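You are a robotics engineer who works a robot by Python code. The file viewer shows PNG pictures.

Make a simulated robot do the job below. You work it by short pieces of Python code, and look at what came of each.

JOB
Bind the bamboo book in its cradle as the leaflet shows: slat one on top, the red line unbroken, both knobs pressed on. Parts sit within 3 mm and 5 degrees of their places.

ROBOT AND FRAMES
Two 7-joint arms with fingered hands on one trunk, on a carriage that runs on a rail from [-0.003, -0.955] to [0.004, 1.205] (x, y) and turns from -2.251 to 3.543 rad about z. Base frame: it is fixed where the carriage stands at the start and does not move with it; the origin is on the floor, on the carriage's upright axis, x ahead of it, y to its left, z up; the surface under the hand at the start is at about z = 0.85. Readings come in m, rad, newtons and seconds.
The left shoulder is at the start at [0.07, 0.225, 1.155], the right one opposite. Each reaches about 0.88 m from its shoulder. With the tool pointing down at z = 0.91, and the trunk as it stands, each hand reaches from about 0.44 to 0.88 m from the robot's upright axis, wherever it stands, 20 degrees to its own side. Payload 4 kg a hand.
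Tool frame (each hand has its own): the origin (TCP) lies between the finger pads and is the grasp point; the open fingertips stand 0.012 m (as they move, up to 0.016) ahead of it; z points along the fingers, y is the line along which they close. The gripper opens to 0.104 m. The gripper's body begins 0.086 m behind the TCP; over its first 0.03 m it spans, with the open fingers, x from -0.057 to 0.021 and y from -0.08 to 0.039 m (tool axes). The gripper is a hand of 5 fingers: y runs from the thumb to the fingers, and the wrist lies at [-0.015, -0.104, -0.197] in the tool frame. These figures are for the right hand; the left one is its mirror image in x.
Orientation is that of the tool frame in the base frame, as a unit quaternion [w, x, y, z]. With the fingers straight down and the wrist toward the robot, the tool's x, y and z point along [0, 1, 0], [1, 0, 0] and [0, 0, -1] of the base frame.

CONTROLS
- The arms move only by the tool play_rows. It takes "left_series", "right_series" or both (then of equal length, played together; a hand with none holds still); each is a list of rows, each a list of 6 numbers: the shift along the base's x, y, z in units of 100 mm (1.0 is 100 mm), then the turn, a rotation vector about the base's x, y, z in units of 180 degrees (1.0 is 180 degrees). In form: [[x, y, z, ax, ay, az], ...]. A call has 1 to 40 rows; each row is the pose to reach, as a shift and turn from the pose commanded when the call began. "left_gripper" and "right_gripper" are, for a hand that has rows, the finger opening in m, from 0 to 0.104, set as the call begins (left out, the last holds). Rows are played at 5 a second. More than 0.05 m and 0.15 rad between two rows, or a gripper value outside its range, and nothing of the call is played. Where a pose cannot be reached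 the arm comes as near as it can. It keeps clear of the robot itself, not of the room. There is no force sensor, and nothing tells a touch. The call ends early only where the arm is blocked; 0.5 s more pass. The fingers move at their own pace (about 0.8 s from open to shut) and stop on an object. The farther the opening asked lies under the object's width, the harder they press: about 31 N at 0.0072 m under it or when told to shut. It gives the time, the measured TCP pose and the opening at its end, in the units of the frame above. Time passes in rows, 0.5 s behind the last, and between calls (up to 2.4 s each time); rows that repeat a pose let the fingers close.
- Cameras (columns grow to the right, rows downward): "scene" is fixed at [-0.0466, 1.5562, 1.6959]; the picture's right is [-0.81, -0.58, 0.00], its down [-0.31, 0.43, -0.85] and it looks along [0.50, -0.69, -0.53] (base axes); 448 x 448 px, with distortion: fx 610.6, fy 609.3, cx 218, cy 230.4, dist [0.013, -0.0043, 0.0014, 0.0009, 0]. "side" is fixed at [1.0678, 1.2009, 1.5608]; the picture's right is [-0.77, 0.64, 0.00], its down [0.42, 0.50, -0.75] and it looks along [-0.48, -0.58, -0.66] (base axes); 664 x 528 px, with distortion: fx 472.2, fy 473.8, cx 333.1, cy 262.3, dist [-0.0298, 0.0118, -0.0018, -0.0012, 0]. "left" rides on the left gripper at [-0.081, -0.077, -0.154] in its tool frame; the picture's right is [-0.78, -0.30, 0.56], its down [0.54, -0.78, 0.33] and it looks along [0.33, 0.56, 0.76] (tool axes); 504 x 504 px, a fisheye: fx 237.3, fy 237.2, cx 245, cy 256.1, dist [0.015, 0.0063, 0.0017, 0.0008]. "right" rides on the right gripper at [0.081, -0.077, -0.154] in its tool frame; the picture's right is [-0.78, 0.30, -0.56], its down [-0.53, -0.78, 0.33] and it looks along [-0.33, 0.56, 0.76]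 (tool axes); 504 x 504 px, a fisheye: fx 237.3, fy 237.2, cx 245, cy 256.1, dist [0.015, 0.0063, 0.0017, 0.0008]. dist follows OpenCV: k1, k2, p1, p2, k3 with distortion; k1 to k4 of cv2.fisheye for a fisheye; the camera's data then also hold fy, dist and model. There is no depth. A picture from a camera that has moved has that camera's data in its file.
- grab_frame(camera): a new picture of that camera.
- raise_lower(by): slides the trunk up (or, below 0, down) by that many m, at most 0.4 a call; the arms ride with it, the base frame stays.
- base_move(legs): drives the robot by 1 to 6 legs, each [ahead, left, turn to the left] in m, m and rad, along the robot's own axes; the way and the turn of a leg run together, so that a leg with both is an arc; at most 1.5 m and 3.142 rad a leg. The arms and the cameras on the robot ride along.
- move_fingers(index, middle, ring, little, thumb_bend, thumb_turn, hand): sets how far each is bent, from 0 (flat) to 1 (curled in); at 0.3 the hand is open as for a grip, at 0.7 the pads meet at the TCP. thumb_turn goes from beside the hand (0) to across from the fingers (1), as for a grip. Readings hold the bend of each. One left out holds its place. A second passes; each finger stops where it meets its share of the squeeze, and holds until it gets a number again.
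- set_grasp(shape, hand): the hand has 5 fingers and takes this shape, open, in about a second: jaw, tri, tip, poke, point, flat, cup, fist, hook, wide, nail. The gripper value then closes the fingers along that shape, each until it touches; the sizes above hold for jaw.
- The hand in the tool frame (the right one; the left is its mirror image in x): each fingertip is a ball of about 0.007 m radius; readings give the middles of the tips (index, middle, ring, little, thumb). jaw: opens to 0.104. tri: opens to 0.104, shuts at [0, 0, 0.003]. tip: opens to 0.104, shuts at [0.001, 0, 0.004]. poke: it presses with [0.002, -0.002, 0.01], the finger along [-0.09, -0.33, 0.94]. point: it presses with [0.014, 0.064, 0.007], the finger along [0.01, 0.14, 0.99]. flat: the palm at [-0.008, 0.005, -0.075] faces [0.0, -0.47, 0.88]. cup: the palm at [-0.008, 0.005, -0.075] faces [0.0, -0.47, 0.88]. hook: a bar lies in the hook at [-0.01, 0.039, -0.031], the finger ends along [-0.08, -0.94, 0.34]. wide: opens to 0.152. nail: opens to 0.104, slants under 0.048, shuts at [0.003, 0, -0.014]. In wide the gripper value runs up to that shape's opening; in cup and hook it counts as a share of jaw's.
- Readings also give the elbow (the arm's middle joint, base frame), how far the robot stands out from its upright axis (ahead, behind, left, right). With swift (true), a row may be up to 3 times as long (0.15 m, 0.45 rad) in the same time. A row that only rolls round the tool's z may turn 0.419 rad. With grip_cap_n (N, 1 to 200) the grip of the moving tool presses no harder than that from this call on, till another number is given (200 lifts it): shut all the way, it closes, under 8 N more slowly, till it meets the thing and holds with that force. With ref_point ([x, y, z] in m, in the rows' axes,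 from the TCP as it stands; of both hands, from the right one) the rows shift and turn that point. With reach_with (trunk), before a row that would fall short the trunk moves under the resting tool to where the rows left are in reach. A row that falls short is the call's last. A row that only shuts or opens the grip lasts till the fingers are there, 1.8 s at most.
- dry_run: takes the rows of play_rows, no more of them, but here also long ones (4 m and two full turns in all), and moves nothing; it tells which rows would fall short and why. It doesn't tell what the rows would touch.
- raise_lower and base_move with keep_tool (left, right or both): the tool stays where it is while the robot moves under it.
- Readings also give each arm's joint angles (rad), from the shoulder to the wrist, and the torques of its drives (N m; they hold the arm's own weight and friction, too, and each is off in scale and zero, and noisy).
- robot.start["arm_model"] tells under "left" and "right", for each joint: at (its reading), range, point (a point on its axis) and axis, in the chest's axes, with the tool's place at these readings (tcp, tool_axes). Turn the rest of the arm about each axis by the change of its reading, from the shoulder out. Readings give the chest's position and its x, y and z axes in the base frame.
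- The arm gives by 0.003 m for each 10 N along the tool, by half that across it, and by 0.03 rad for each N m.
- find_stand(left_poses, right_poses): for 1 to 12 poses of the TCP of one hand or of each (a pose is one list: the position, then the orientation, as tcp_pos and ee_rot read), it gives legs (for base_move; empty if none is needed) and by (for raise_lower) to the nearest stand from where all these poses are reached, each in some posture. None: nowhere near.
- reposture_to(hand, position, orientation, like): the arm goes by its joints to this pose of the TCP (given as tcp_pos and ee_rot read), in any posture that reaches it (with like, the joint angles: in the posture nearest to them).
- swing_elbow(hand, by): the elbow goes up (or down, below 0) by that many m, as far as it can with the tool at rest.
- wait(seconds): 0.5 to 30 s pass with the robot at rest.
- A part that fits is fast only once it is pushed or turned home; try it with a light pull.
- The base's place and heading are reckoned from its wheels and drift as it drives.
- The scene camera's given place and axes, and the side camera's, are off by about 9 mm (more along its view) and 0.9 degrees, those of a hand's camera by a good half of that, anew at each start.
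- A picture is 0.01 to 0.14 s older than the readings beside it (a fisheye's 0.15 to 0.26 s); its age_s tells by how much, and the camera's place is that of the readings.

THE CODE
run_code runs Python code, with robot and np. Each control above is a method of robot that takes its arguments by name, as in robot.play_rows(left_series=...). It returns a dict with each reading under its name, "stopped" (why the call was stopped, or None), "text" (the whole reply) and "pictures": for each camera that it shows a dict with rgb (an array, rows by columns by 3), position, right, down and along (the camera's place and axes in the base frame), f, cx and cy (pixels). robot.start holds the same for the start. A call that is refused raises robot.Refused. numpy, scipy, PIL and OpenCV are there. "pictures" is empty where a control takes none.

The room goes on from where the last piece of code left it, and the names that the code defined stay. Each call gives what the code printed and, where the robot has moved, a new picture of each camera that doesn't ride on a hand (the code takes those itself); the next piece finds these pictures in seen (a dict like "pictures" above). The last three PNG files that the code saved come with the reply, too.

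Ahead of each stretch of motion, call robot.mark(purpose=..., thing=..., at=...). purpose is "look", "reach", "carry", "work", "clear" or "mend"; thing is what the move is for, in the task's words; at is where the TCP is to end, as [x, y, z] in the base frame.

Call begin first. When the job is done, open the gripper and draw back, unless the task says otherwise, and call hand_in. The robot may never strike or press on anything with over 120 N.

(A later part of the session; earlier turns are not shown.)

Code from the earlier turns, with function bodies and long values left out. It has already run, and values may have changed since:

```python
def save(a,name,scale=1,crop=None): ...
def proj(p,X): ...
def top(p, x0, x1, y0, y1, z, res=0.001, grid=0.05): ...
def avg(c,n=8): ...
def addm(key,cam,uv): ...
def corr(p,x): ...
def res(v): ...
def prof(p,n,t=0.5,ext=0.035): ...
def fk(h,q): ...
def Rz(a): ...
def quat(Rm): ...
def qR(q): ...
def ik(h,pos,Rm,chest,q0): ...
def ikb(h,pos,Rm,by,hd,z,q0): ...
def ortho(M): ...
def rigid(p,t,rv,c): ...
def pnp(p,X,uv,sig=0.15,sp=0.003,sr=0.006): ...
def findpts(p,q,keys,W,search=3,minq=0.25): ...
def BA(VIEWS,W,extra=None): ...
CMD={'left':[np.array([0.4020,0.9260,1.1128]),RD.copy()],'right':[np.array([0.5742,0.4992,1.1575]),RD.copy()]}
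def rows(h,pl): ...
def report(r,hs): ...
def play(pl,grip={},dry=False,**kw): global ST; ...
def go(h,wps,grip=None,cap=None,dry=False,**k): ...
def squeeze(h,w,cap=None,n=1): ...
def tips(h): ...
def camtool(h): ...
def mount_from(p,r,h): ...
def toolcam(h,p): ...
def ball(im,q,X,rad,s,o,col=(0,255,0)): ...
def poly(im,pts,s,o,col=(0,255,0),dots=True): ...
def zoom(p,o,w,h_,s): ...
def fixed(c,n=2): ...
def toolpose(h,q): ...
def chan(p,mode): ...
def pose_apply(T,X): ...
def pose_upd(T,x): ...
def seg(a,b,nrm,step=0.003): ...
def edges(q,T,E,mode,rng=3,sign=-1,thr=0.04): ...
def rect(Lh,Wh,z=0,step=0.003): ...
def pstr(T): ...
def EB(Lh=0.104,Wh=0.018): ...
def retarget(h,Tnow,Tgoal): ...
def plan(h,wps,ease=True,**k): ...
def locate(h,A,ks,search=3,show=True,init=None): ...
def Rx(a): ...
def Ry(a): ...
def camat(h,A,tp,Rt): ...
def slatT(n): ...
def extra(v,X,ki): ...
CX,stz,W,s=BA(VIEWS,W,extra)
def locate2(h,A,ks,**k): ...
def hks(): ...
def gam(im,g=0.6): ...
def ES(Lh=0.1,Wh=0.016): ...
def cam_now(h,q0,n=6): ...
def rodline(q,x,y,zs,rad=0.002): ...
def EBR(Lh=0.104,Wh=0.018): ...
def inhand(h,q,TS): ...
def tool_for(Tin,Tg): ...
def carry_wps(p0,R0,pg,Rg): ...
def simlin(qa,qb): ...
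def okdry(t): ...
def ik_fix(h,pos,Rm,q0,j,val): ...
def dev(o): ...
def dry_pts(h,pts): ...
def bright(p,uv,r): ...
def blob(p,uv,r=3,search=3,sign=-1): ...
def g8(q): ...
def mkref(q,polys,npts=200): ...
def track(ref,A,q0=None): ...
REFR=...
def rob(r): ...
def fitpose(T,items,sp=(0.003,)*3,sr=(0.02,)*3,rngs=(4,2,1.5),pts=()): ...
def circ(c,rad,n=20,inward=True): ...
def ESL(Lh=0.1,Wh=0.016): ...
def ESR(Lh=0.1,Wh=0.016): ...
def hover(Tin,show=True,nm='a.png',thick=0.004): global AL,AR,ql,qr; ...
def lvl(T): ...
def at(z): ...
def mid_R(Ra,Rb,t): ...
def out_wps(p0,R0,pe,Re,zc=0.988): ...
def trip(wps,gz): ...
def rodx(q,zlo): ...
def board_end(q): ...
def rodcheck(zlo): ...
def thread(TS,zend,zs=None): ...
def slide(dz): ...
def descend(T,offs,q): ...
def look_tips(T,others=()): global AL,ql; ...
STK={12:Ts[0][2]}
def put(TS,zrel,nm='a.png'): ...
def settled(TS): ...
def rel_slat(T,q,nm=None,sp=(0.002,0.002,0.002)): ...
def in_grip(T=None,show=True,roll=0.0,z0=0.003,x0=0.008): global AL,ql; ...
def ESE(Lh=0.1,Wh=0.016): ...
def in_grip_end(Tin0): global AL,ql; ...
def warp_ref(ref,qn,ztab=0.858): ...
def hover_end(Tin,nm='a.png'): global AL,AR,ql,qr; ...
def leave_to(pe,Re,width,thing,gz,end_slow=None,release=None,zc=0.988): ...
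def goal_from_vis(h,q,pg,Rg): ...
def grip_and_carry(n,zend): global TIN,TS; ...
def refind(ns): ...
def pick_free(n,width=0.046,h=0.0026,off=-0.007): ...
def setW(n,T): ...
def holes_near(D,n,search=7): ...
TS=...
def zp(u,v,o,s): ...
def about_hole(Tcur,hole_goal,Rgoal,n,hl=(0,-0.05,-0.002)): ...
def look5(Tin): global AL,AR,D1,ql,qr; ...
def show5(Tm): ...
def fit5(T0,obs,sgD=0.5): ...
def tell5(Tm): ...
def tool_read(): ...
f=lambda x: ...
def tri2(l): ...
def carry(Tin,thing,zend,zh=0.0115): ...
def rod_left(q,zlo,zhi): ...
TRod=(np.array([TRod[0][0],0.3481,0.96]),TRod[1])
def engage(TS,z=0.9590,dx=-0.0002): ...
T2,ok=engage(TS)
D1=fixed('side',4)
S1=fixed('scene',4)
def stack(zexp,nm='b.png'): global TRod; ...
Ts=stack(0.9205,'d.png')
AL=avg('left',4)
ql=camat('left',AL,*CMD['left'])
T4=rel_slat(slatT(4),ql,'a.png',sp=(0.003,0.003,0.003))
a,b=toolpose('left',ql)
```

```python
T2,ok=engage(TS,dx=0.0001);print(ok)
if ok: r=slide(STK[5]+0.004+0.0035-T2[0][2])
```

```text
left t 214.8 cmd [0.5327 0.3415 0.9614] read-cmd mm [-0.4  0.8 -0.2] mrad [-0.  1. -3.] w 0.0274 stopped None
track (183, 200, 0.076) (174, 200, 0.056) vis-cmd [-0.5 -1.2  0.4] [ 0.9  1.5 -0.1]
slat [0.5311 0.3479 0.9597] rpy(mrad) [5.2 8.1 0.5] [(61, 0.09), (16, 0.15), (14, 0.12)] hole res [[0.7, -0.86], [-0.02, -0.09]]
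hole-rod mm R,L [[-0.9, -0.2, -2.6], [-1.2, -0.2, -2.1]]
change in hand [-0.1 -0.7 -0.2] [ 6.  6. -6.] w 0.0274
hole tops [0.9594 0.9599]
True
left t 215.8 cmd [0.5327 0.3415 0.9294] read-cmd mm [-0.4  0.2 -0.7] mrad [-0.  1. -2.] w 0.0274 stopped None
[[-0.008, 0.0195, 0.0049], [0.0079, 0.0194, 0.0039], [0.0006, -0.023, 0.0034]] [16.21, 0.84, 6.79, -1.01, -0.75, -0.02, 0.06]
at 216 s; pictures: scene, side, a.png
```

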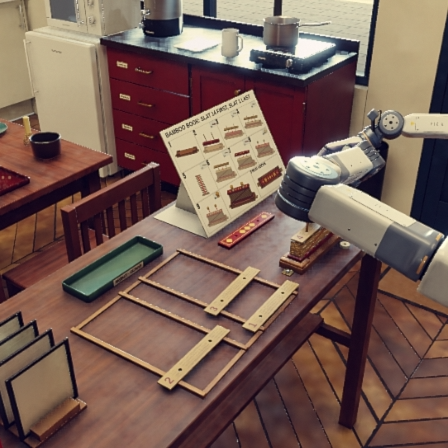

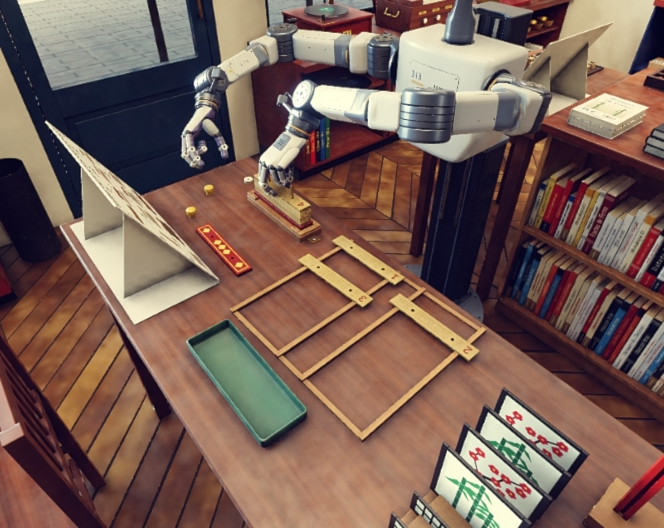

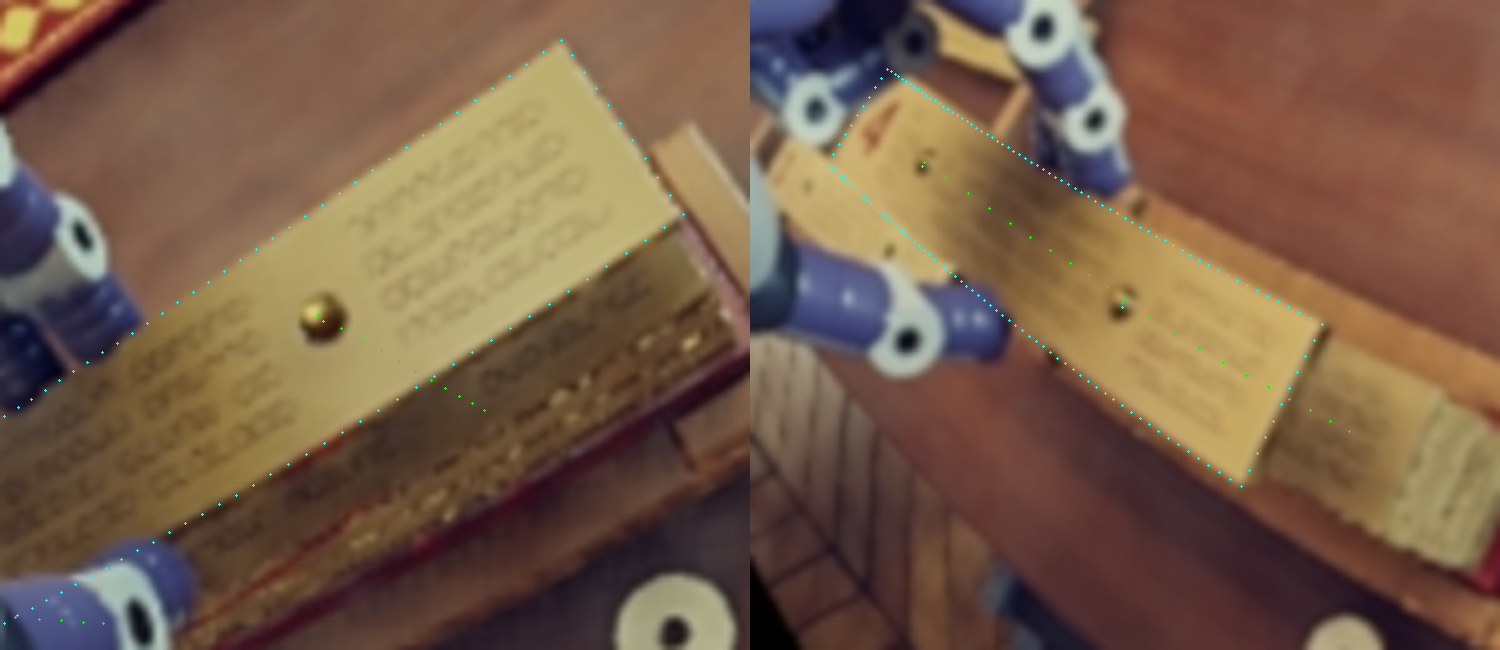

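```python
pick_free(3,h=0.0030)
Ts=stack(STK[5]+0.004,'d.png');STK[4]=Ts[0][2]
grip_and_carry(3,0.935)
```

```text
left t 217.4 cmd [0.5327 0.3415 0.9294] read-cmd mm [-0.5  0.3 -0.5] mrad [-0.  1. -2.] w 0.0455 stopped None
left t 220.5 cmd [0.5916 0.617  0.8651] read-cmd mm [0.3 0.1 0.4] mrad [ 0. -3. -5.] w 0.0455 stopped None
[[-0.009, 0.0298, 0.0038], [0.0079, 0.0318, 0.0032], [-0.0001, -0.0303, 0.003]] [1.705, 0.75, -1.918, 1.883, 0.916, -1.117, 1.424]
rods dx [(0.26, 17), (-0.36, 14)] board end (-1.78, 11) (178, 200, 0.055) stack top [0.532  0.3477 0.9241] rpy(mrad) [ 2.  -0.1 -6.1] [(120, 0.12)] expected 0.9241
TRod [0.532  0.3481 0.96  ] rpy(mrad) [ 0.   0.  -2.3]
left t 222.0 cmd [0.5916 0.617  0.8651] read-cmd mm [0.2 0.2 0.4] mrad [ 0. -3. -3.] w 0.0289 stopped None
[[-0.008, 0.0198, 0.0038], [0.0093, 0.0203, 0.0029], [0.0, -0.0222, 0.0028]]
in hand [8.6 0.3 2.3] [-2.3  0.5 -5.2] [(62, 0.07), (20, 0.07)]
left t 225.6 cmd [0.5317 0.3406 0.9738] read-cmd mm [-1.7 -1.6  0.7] mrad [-2. -3. -4.] w 0.0282 stopped None
[[-0.008, 0.0198, 0.0038], [0.0096, 0.0202, 0.0037], [0.0, -0.0222, 0.0028]] [1.871, 0.054, -1.735, 1.644, 1.206, -1.415, 1.639]
track (191, 200, 0.039) (174, 200, 0.059) vis-cmd [-0.3 -1.6  0.2] [-1.   0.7 -1.3]
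slat [0.5318 0.3476 0.9715] rpy(mrad) [-9.4  1.1 -6.3] [(62, 0.09), (20, 0.36), (14, 0.24)] hole res [[0.16, 0.36], [-0.07, 0.05]]
hole-rod mm R,L [[-0.4, -0.5, 9.9], [-0.0, -0.5, 9.0]]
[(-1.07, 12), (0.52, 22)] [8.6 0.3 2.5]
at 226 s; pictures: scene, side, d.png, b.png, a.png
```

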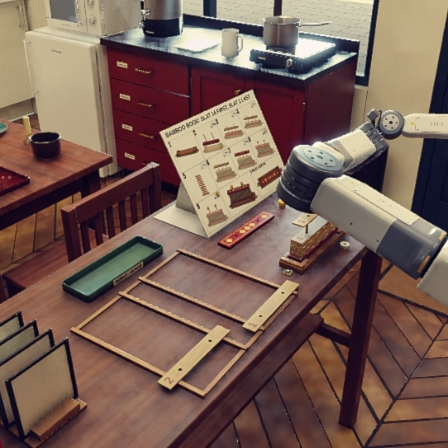

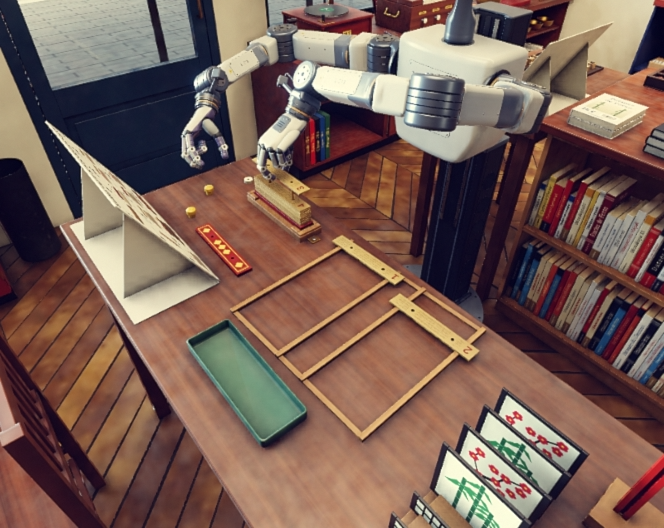

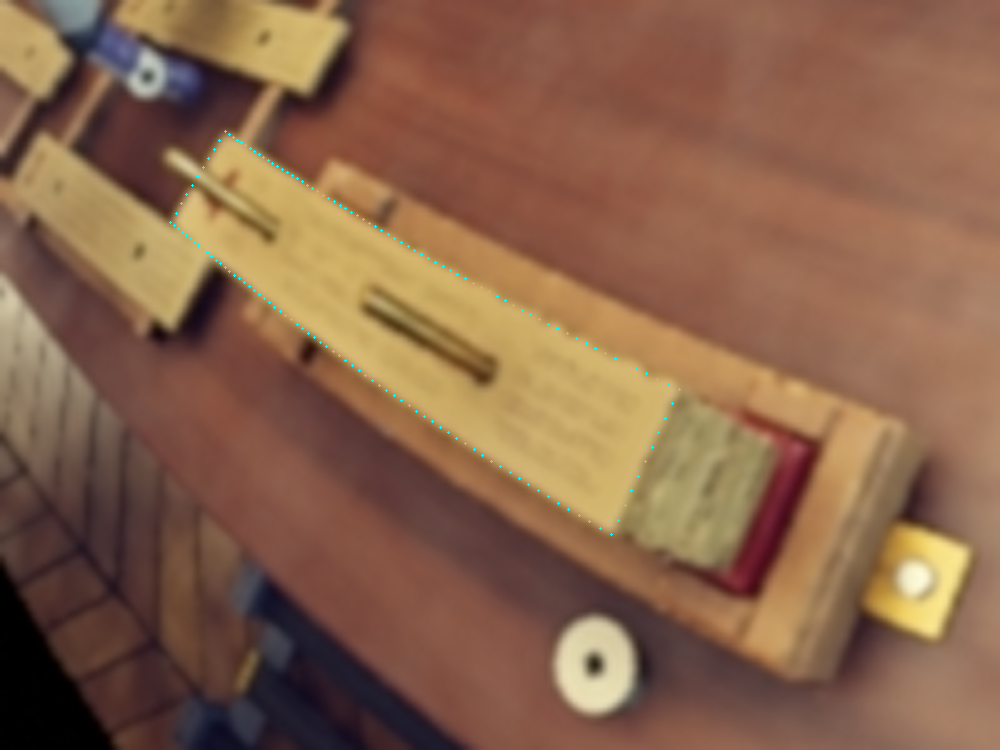

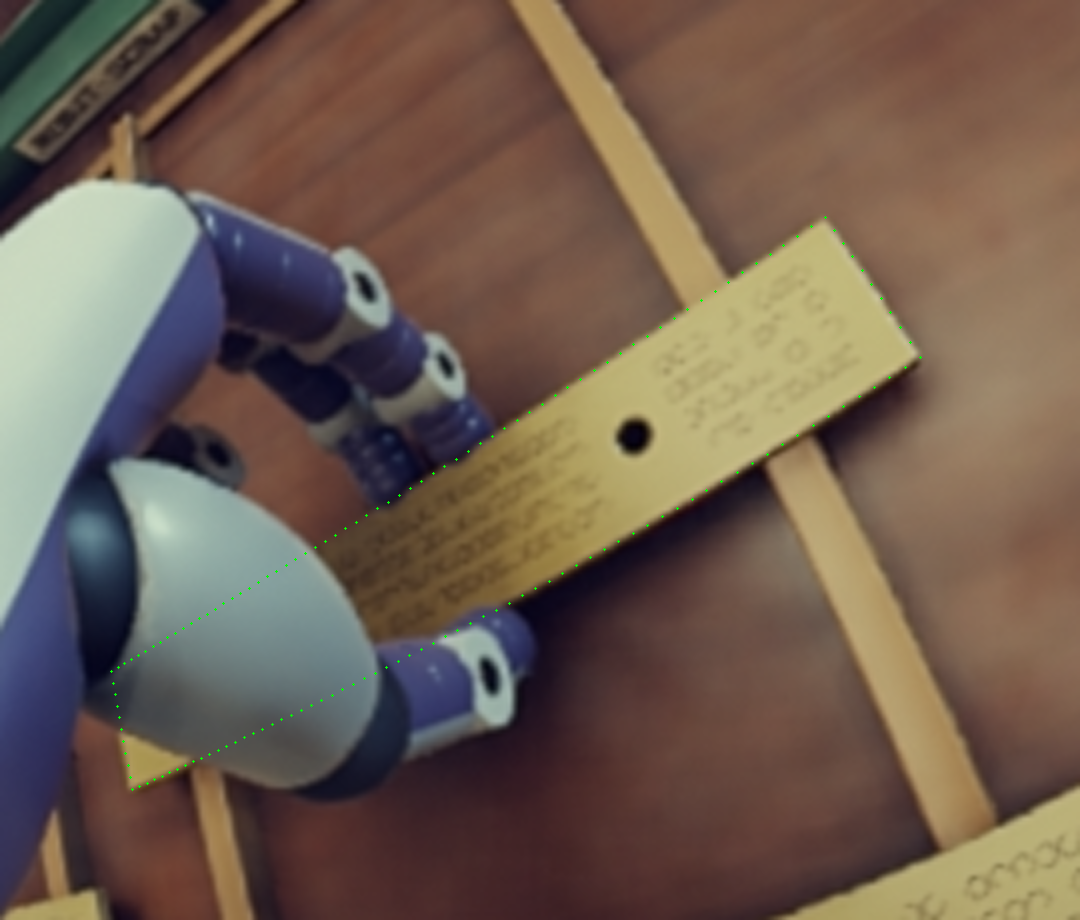

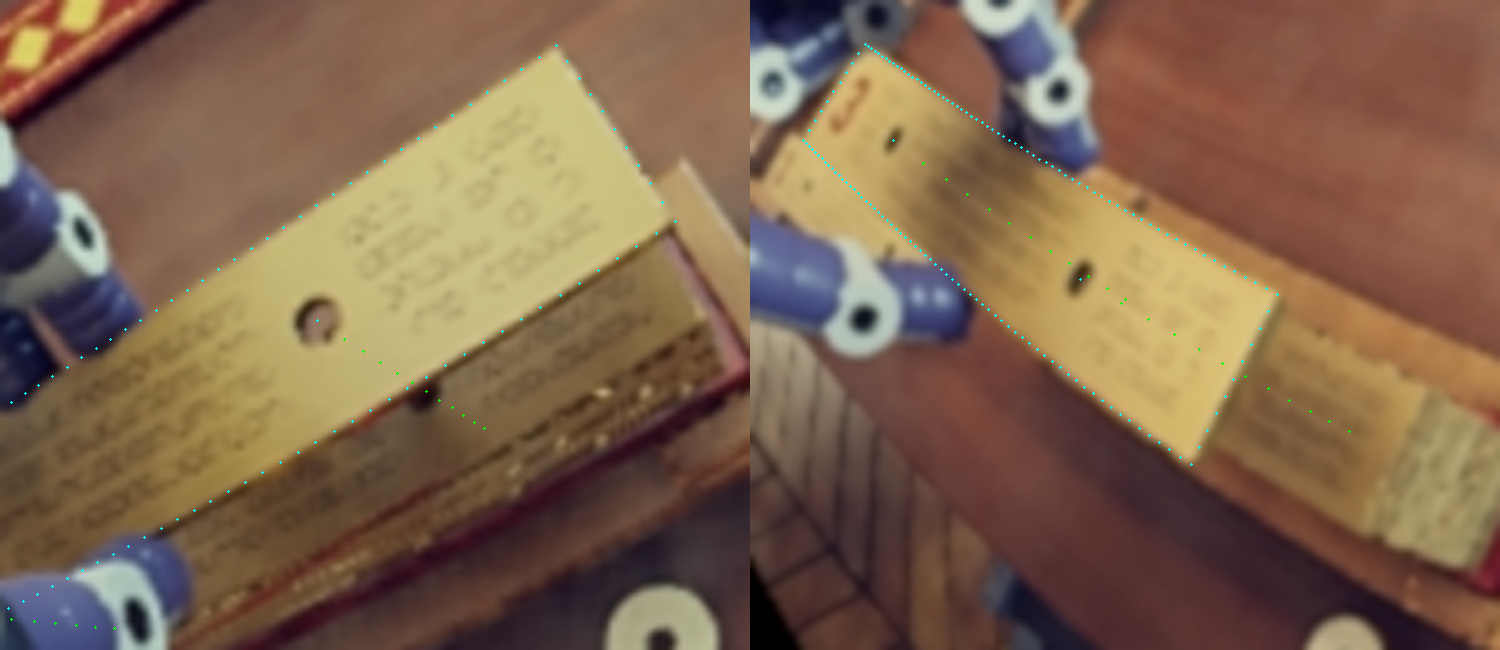

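```python
T2,ok=engage(TS,dx=0.0001);print(ok)
if ok: r=slide(STK[4]+0.004+0.0035-T2[0][2])
```

```text
left t 227.1 cmd [0.5318 0.3407 0.9615] read-cmd mm [ 0.8 -0.5 -0.2] mrad [-3.  4.  3.] w 0.0282 stopped None
track (189, 200, 0.045) (174, 200, 0.059) vis-cmd [-0.1 -1.1  0.9] [-1.8  5.4  5. ]
slat [0.5314 0.3482 0.9602] rpy(mrad) [10.   6.9  4.4] [(62, 0.11), (18, 0.32), (14, 0.1)] hole res [[0.71, -0.95], [-0.03, -0.05]]
hole-rod mm R,L [[-0.3, 0.1, -2.3], [-1.0, 0.1, -1.3]]
change in hand [-0.  -0.6 -0.4] [ 1. 12. -2.] w 0.0282
hole tops [0.9597 0.9607]
True
left t 228.1 cmd [0.5318 0.3407 0.9329] read-cmd mm [-0.5 -0.7 -0.2] mrad [-3.  4.  3.] w 0.0282 stopped None
[[-0.008, 0.0198, 0.0038], [0.0096, 0.0202, 0.0037], [0.0, -0.0222, 0.0028]] [16.36, 1.3, 6.53, -0.95, -0.72, 0.05, 0.07]
at 228 s; pictures: scene, side, a.png
```

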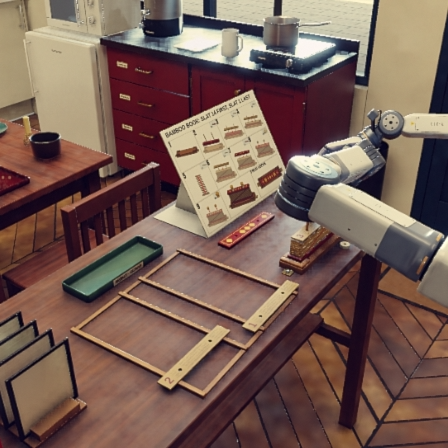

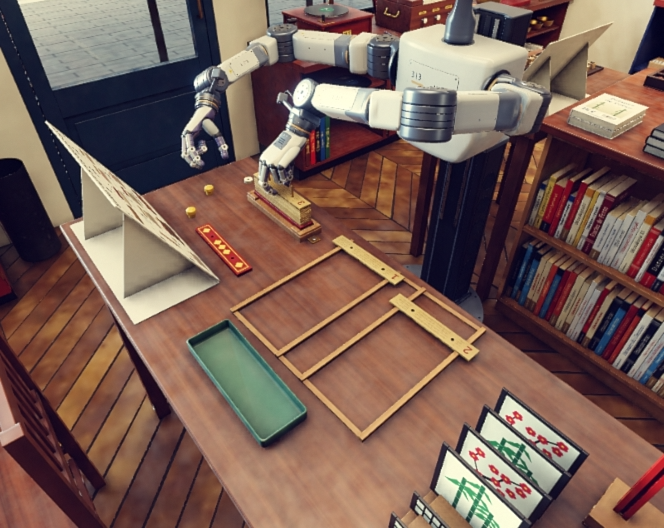

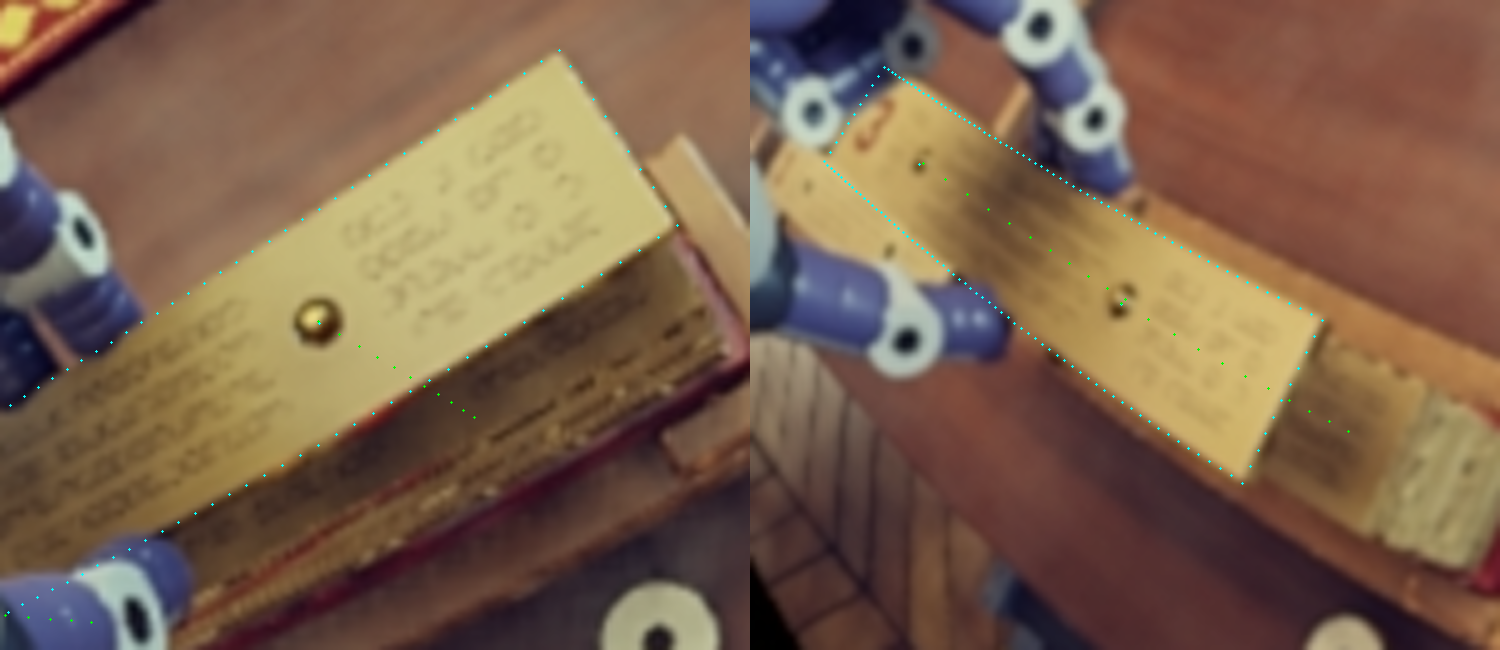

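```python
pick_free(2,h=0.0030)
Ts=stack(STK[4]+0.004,'d.png');STK[3]=Ts[0][2]
grip_and_carry(2,0.939)
```

```text
left t 229.7 cmd [0.5318 0.3407 0.9329] read-cmd mm [-0.6 -0.6 -0.1] mrad [-3.  4.  3.] w 0.0461 stopped None
left t 233.5 cmd [0.5275 0.8391 0.8651] read-cmd mm [-0.1 -1.1 -0. ] mrad [ 0. -3. -2.] w 0.0461 stopped None
[[-0.0089, 0.0294, 0.0047], [0.0094, 0.03, 0.0036], [0.0001, -0.0315, 0.0034]] [1.751, 1.396, -1.96, 1.976, 1.047, -0.862, 0.824]
rods dx [(0.09, 14), (-0.5, 9)] board end (-1.38, 12) (178, 200, 0.06) stack top [0.5317 0.3478 0.9276] rpy(mrad) [ 3.3  0.  -6.3] [(116, 0.09)] expected 0.9281
TRod [0.5319 0.3481 0.96  ] rpy(mrad) [ 0.   0.  -2.6]
left t 235.3 cmd [0.5275 0.8391 0.8651] read-cmd mm [-0.1 -1.2 -0. ] mrad [ 0. -3. -2.] w 0.0267 stopped None
[[-0.0089, 0.0196, 0.005], [0.0083, 0.0204, 0.0039], [-0.0006, -0.0232, 0.003]]
in hand [ 8.2 -0.2  1.8] [-2.4  1.4 -1.7] [(61, 0.06), (20, 0.09)]
left t 239.7 cmd [0.532  0.341  0.9733] read-cmd mm [-0.6 -0.4 -0.2] mrad [ 0.  4. -1.] w 0.0268 stopped None
[[-0.0089, 0.0196, 0.005], [0.0083, 0.0204, 0.0039], [-0.0006, -0.0232, 0.003]] [1.874, 0.052, -1.744, 1.641, 1.215, -1.412, 1.642]
track (194, 200, 0.039) (175, 200, 0.058) vis-cmd [-0.6 -1.2 -0. ] [1.  4.8 3.6]
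slat [0.5313 0.3482 0.9711] rpy(mrad) [-16.6  -1.7 -13. ] [(62, 0.12), (20, 0.45), (14, 0.04)] hole res [[0.04, 0.6], [-0.04, 0.06]]
hole-rod mm R,L [[-1.1, 0.1, 10.0], [-0.0, 0.1, 8.3]]
[(-1.17, 12), (0.44, 20)] [ 8.4 -0.   2.1]
at 240 s; pictures: scene, side, d.png, b.png, a.png
```

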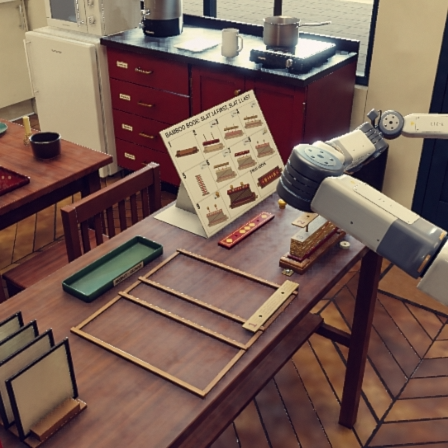

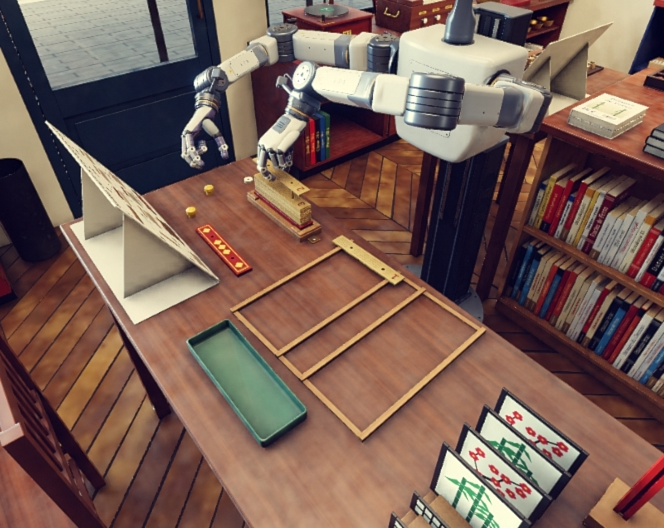

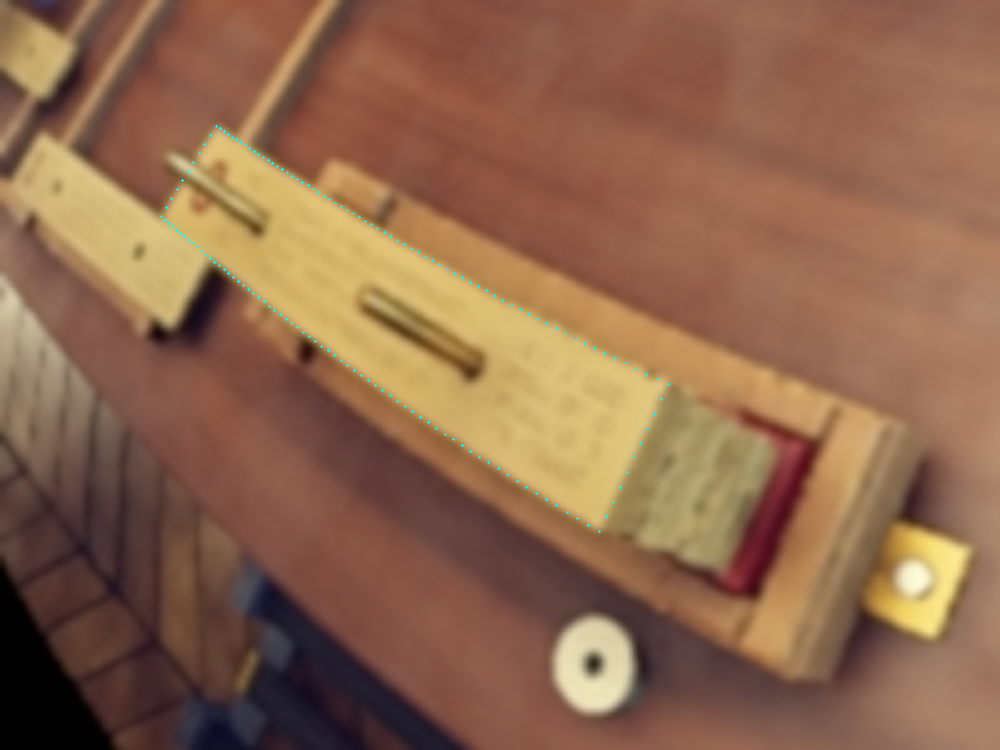

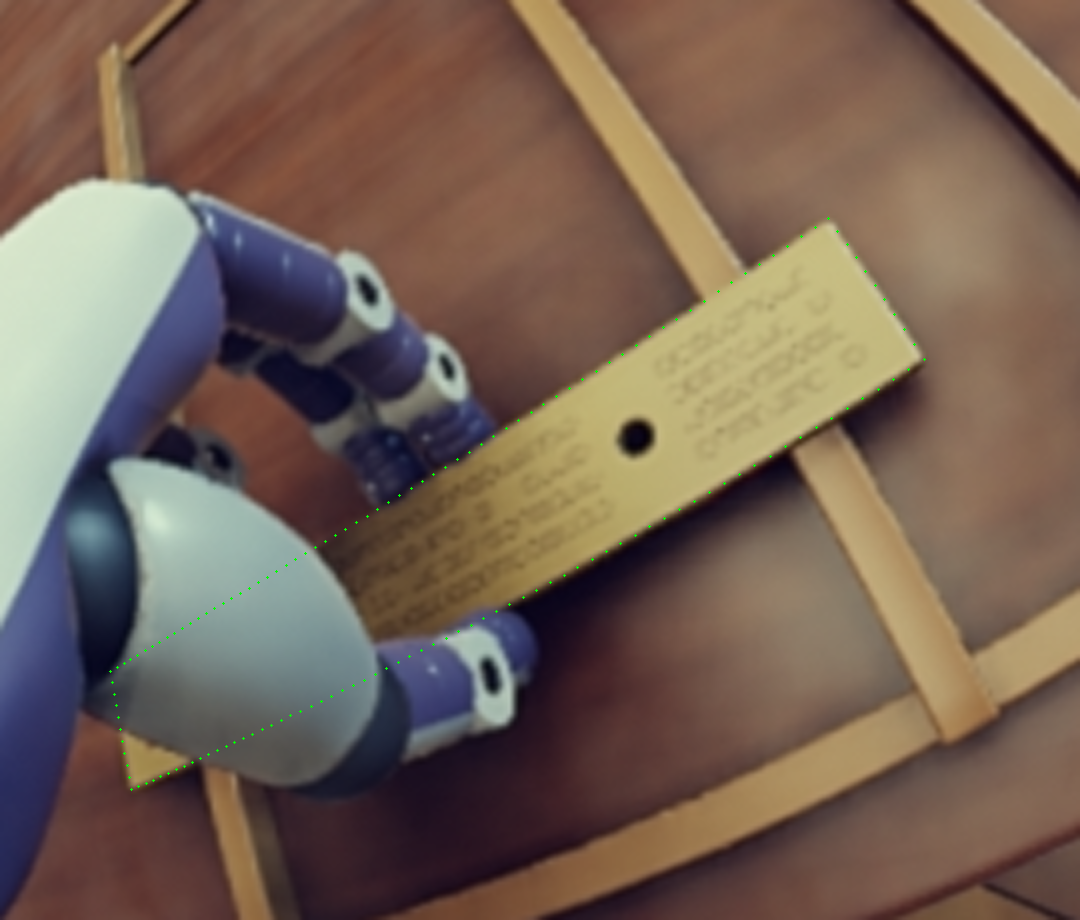

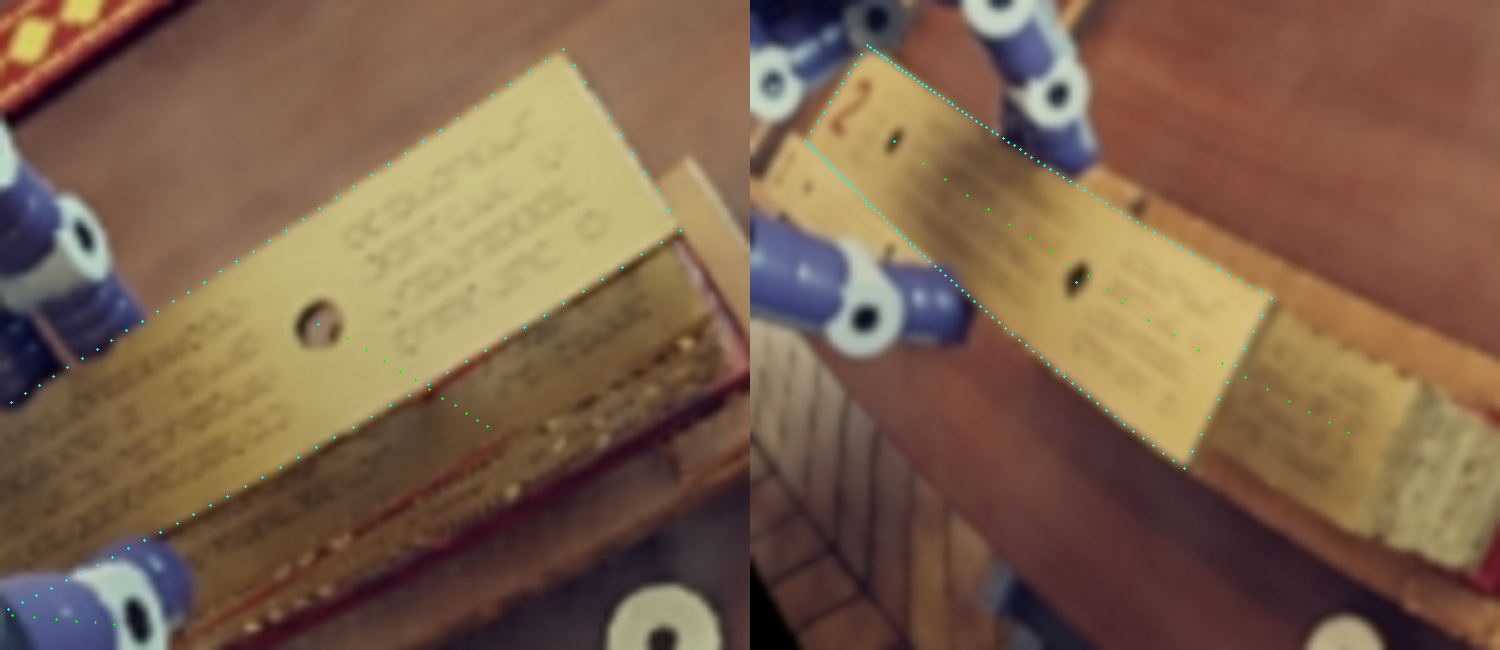

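```python
TS=(TS[0]+[0.0002,0,0],Rz(0.003)@TS[1])
T2,ok=engage(TS,dx=0.0001);print(ok)
if ok: r=slide(0.928+0.004+0.0035-T2[0][2])
D1=fixed('side',4);save(top(D1,0.44,0.56,0.50,0.74,0.8624,res=0.00025),'b.png')
o=holes_near(D1,1,1)
```

```text
left t 241.3 cmd [0.532  0.3408 0.961 ] read-cmd mm [-0.2  0.5 -0.2] mrad [ 2.  0. -1.] w 0.0251 stopped None
track (189, 200, 0.051) (176, 200, 0.061) vis-cmd [-0.1 -0.3  0.4] [1.5 1.  4.1]
slat [0.5312 0.3483 0.9598] rpy(mrad) [19.5  4.6 14. ] [(60, 0.11), (19, 0.43), (14, 0.33)] hole res [[0.17, 0.22], [-0.04, -0.13]]
hole-rod mm R,L [[0.1, 0.3, -3.2], [-1.5, 0.2, -1.2]]
change in hand [-0.6 -0.8 -0.4] [ 10.  19. -15.] w 0.0251
hole tops [0.9588 0.9608]
True
left t 242.2 cmd [0.532  0.3408 0.9367] read-cmd mm [ 0.  -0.2  0.1] mrad [ 2.  0. -1.] w 0.0251 stopped None
[[-0.01, 0.0196, 0.0035], [0.0083, 0.0204, 0.0039], [0.0001, -0.0225, 0.0032]] [16.48, 0.99, 6.54, -1.1, -0.7, 0.02, 0.05]
1 [[0.4881, 0.6696, 0.8624], [0.4931, 0.5697, 0.8624]] dist 0.1000 [np.float64(0.69), np.float64(0.58)]
at 242 s; pictures: scene, side, a.png, b.png
```

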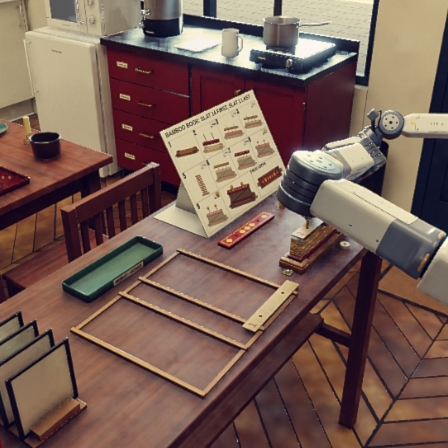

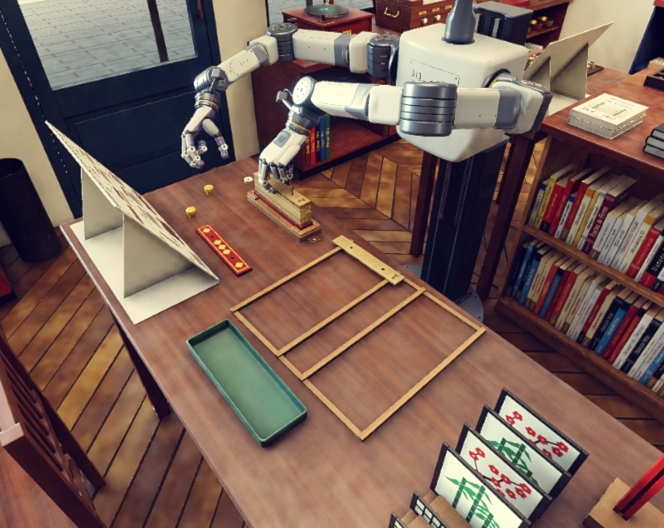

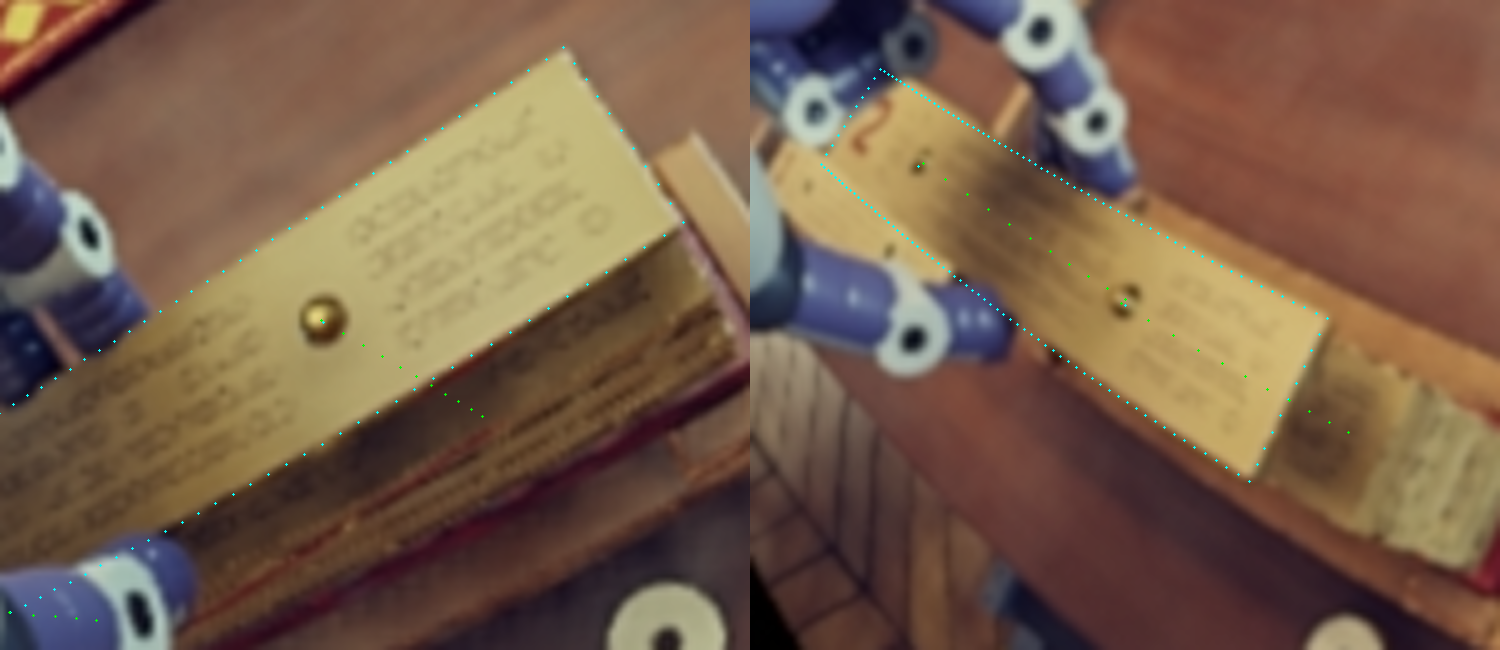

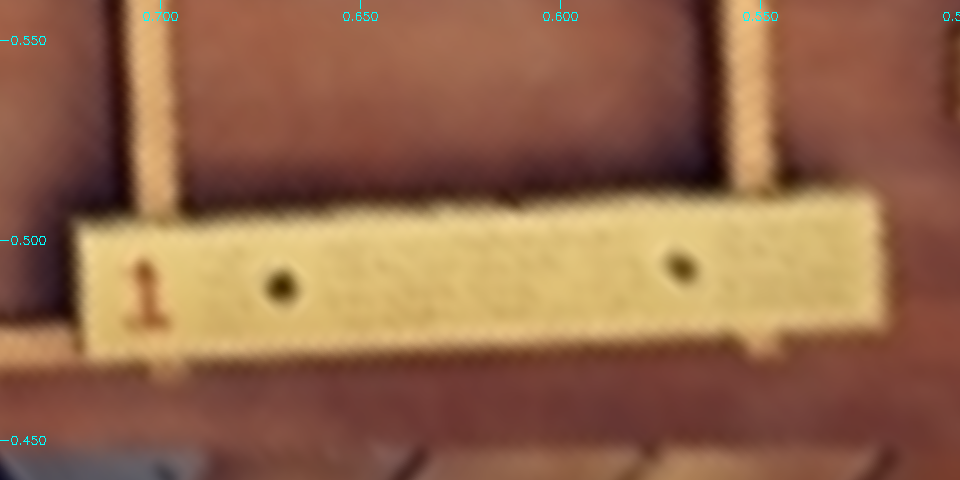

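```python
pick_free(1,h=0.0039)
Ts=stack(0.932,'d.png');STK[2]=Ts[0][2]
AL=avg('left',4);ql=camat('left',AL,*CMD['left']);T1_=rel_slat(slatT(1),ql,'a.png',sp=(0.003,0.003,0.003))
a,b=toolpose('left',ql);print('tips in slat',(((a+tips('left')[[0,1,4]]@b.T)-T1_[0])@T1_[1]*1000).round(1).tolist())
```

```text
left t 243.7 cmd [0.532  0.3408 0.9367] read-cmd mm [ 0.1 -0.1  0.1] mrad [ 2.  0. -1.] w 0.045 stopped None
left t 246.8 cmd [0.4914 0.6123 0.866 ] read-cmd mm [-0.3  0.1  0.7] mrad [ 3. -3. -2.] w 0.0452 stopped None
[[-0.0089, 0.0296, 0.0041], [0.0085, 0.0303, 0.0037], [-0.0009, -0.0309, 0.0031]] [1.772, 0.846, -2.011, 2.243, 0.81, -1.243, 1.649]
rods dx [(0.05, 12), (-0.49, 8)] board end (-1.63, 12) (180, 200, 0.063) stack top [0.5321 0.3477 0.9318] rpy(mrad) [ 4.3  0.4 -0.5] [(115, 0.12)] expected 0.9320
TRod [0.5319 0.3481 0.96  ] rpy(mrad) [ 0.   0.  -3.1]
seen [0.4907 0.6205 0.8614] rpy(mrad) [ 0.2 -1.5 45.9] diff mm [ 0.1  0.9 -1. ] [(62, 0.1), (20, 0.1)]
tips in slat [[30.0, -17.0, 0.5], [30.6, 0.4, 0.9], [-30.5, -9.2, 1.5]]
at 247 s; pictures: scene, side, d.png, a.png
```

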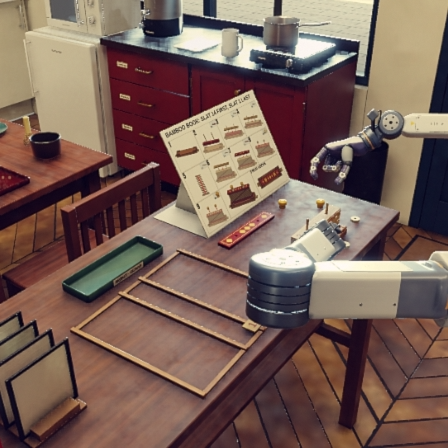

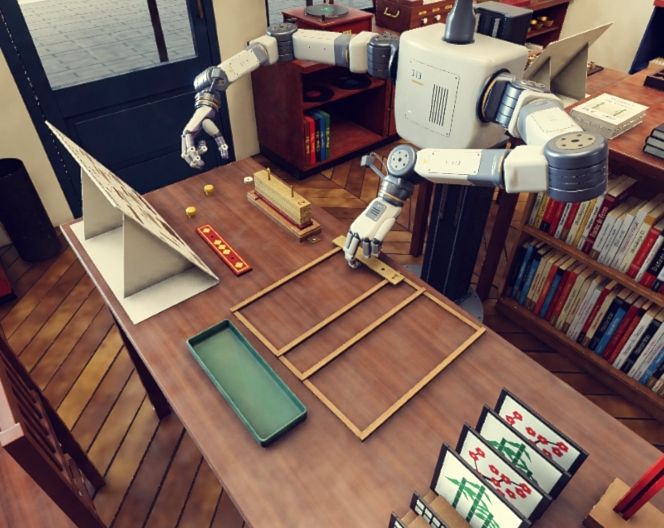

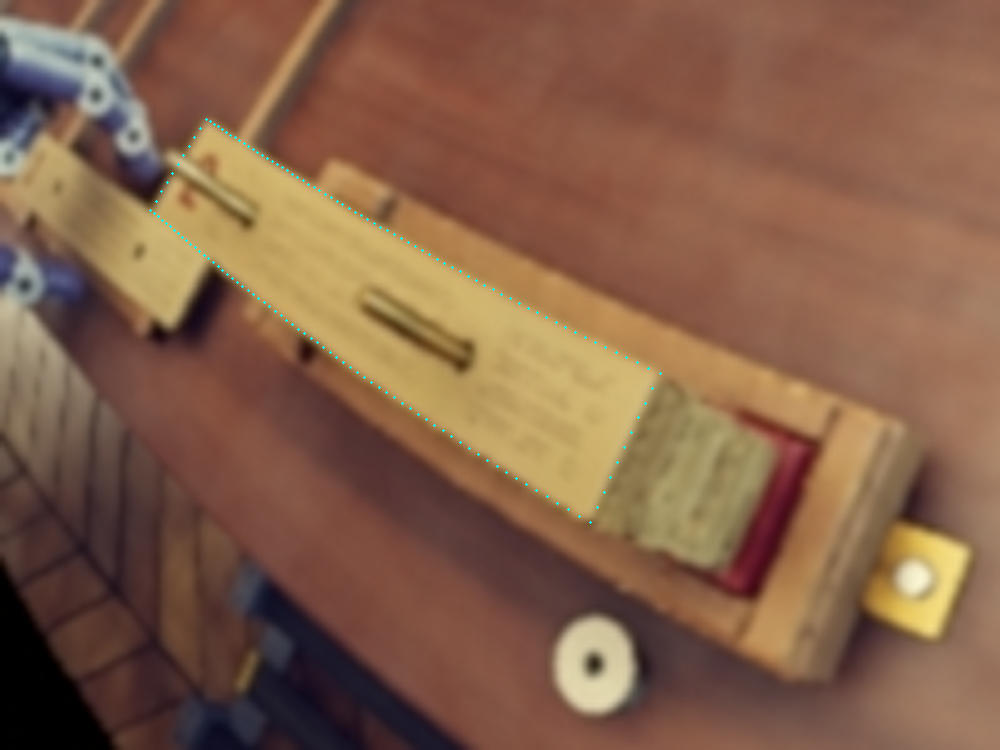

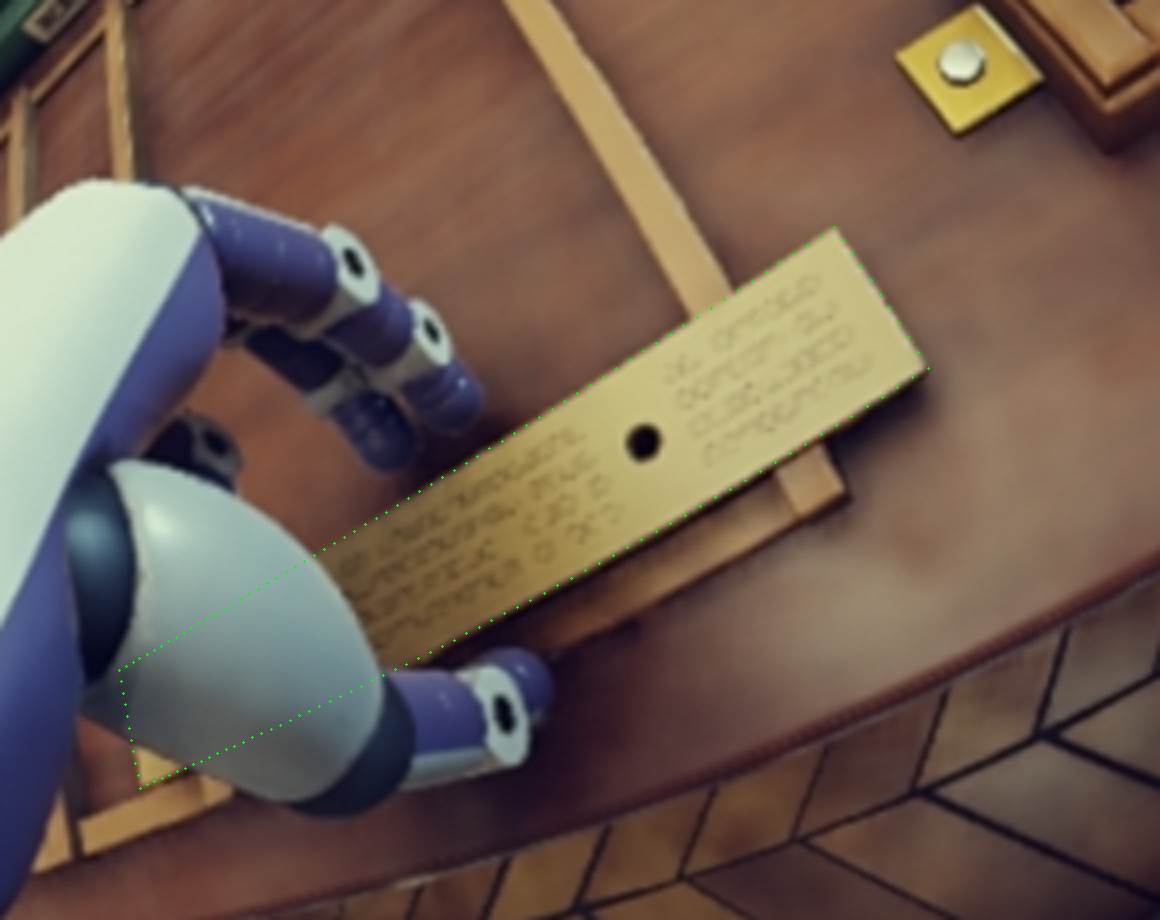

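```python
grip_and_carry(1,0.943)
```

```text
left t 248.6 cmd [0.4914 0.6123 0.866 ] read-cmd mm [-0.6 -0.   0.8] mrad [ 3. -3.  1.] w 0.0253 stopped None
[[-0.0093, 0.0191, 0.0039], [0.0089, 0.0193, 0.004], [-0.0002, -0.0227, 0.0028]]
in hand [ 8.8 -1.1  3. ] [-2.3  4.1 22.5] [(62, 0.07), (20, 0.15)]
left t 252.1 cmd [0.5331 0.3404 0.9745] read-cmd mm [-0.5 -0.9 -1.2] mrad [-2. -3.  3.] w 0.0262 stopped None
[[-0.008, 0.0193, 0.0036], [0.0089, 0.0193, 0.004], [-0.0002, -0.0227, 0.0028]] [1.897, 0.042, -1.768, 1.635, 1.23, -1.4, 1.679]
track (178, 200, 0.077) (173, 200, 0.057) vis-cmd [-0.4 -1.2  0.1] [-1.5 -2.4  5.9]
slat [0.5319 0.3482 0.9715] rpy(mrad) [-7.6 -8.8  8.1] [(62, 0.11), (19, 0.37), (14, 0.05)] hole res [[0.01, 0.4], [-0.02, 0.04]]
hole-rod mm R,L [[0.6, 0.1, 9.8], [-0.5, 0.1, 9.1]]
[(-1.12, 12), (0.37, 24)] [ 9.1 -0.6  3.1]
at 252 s; pictures: scene, side, b.png, a.png
```

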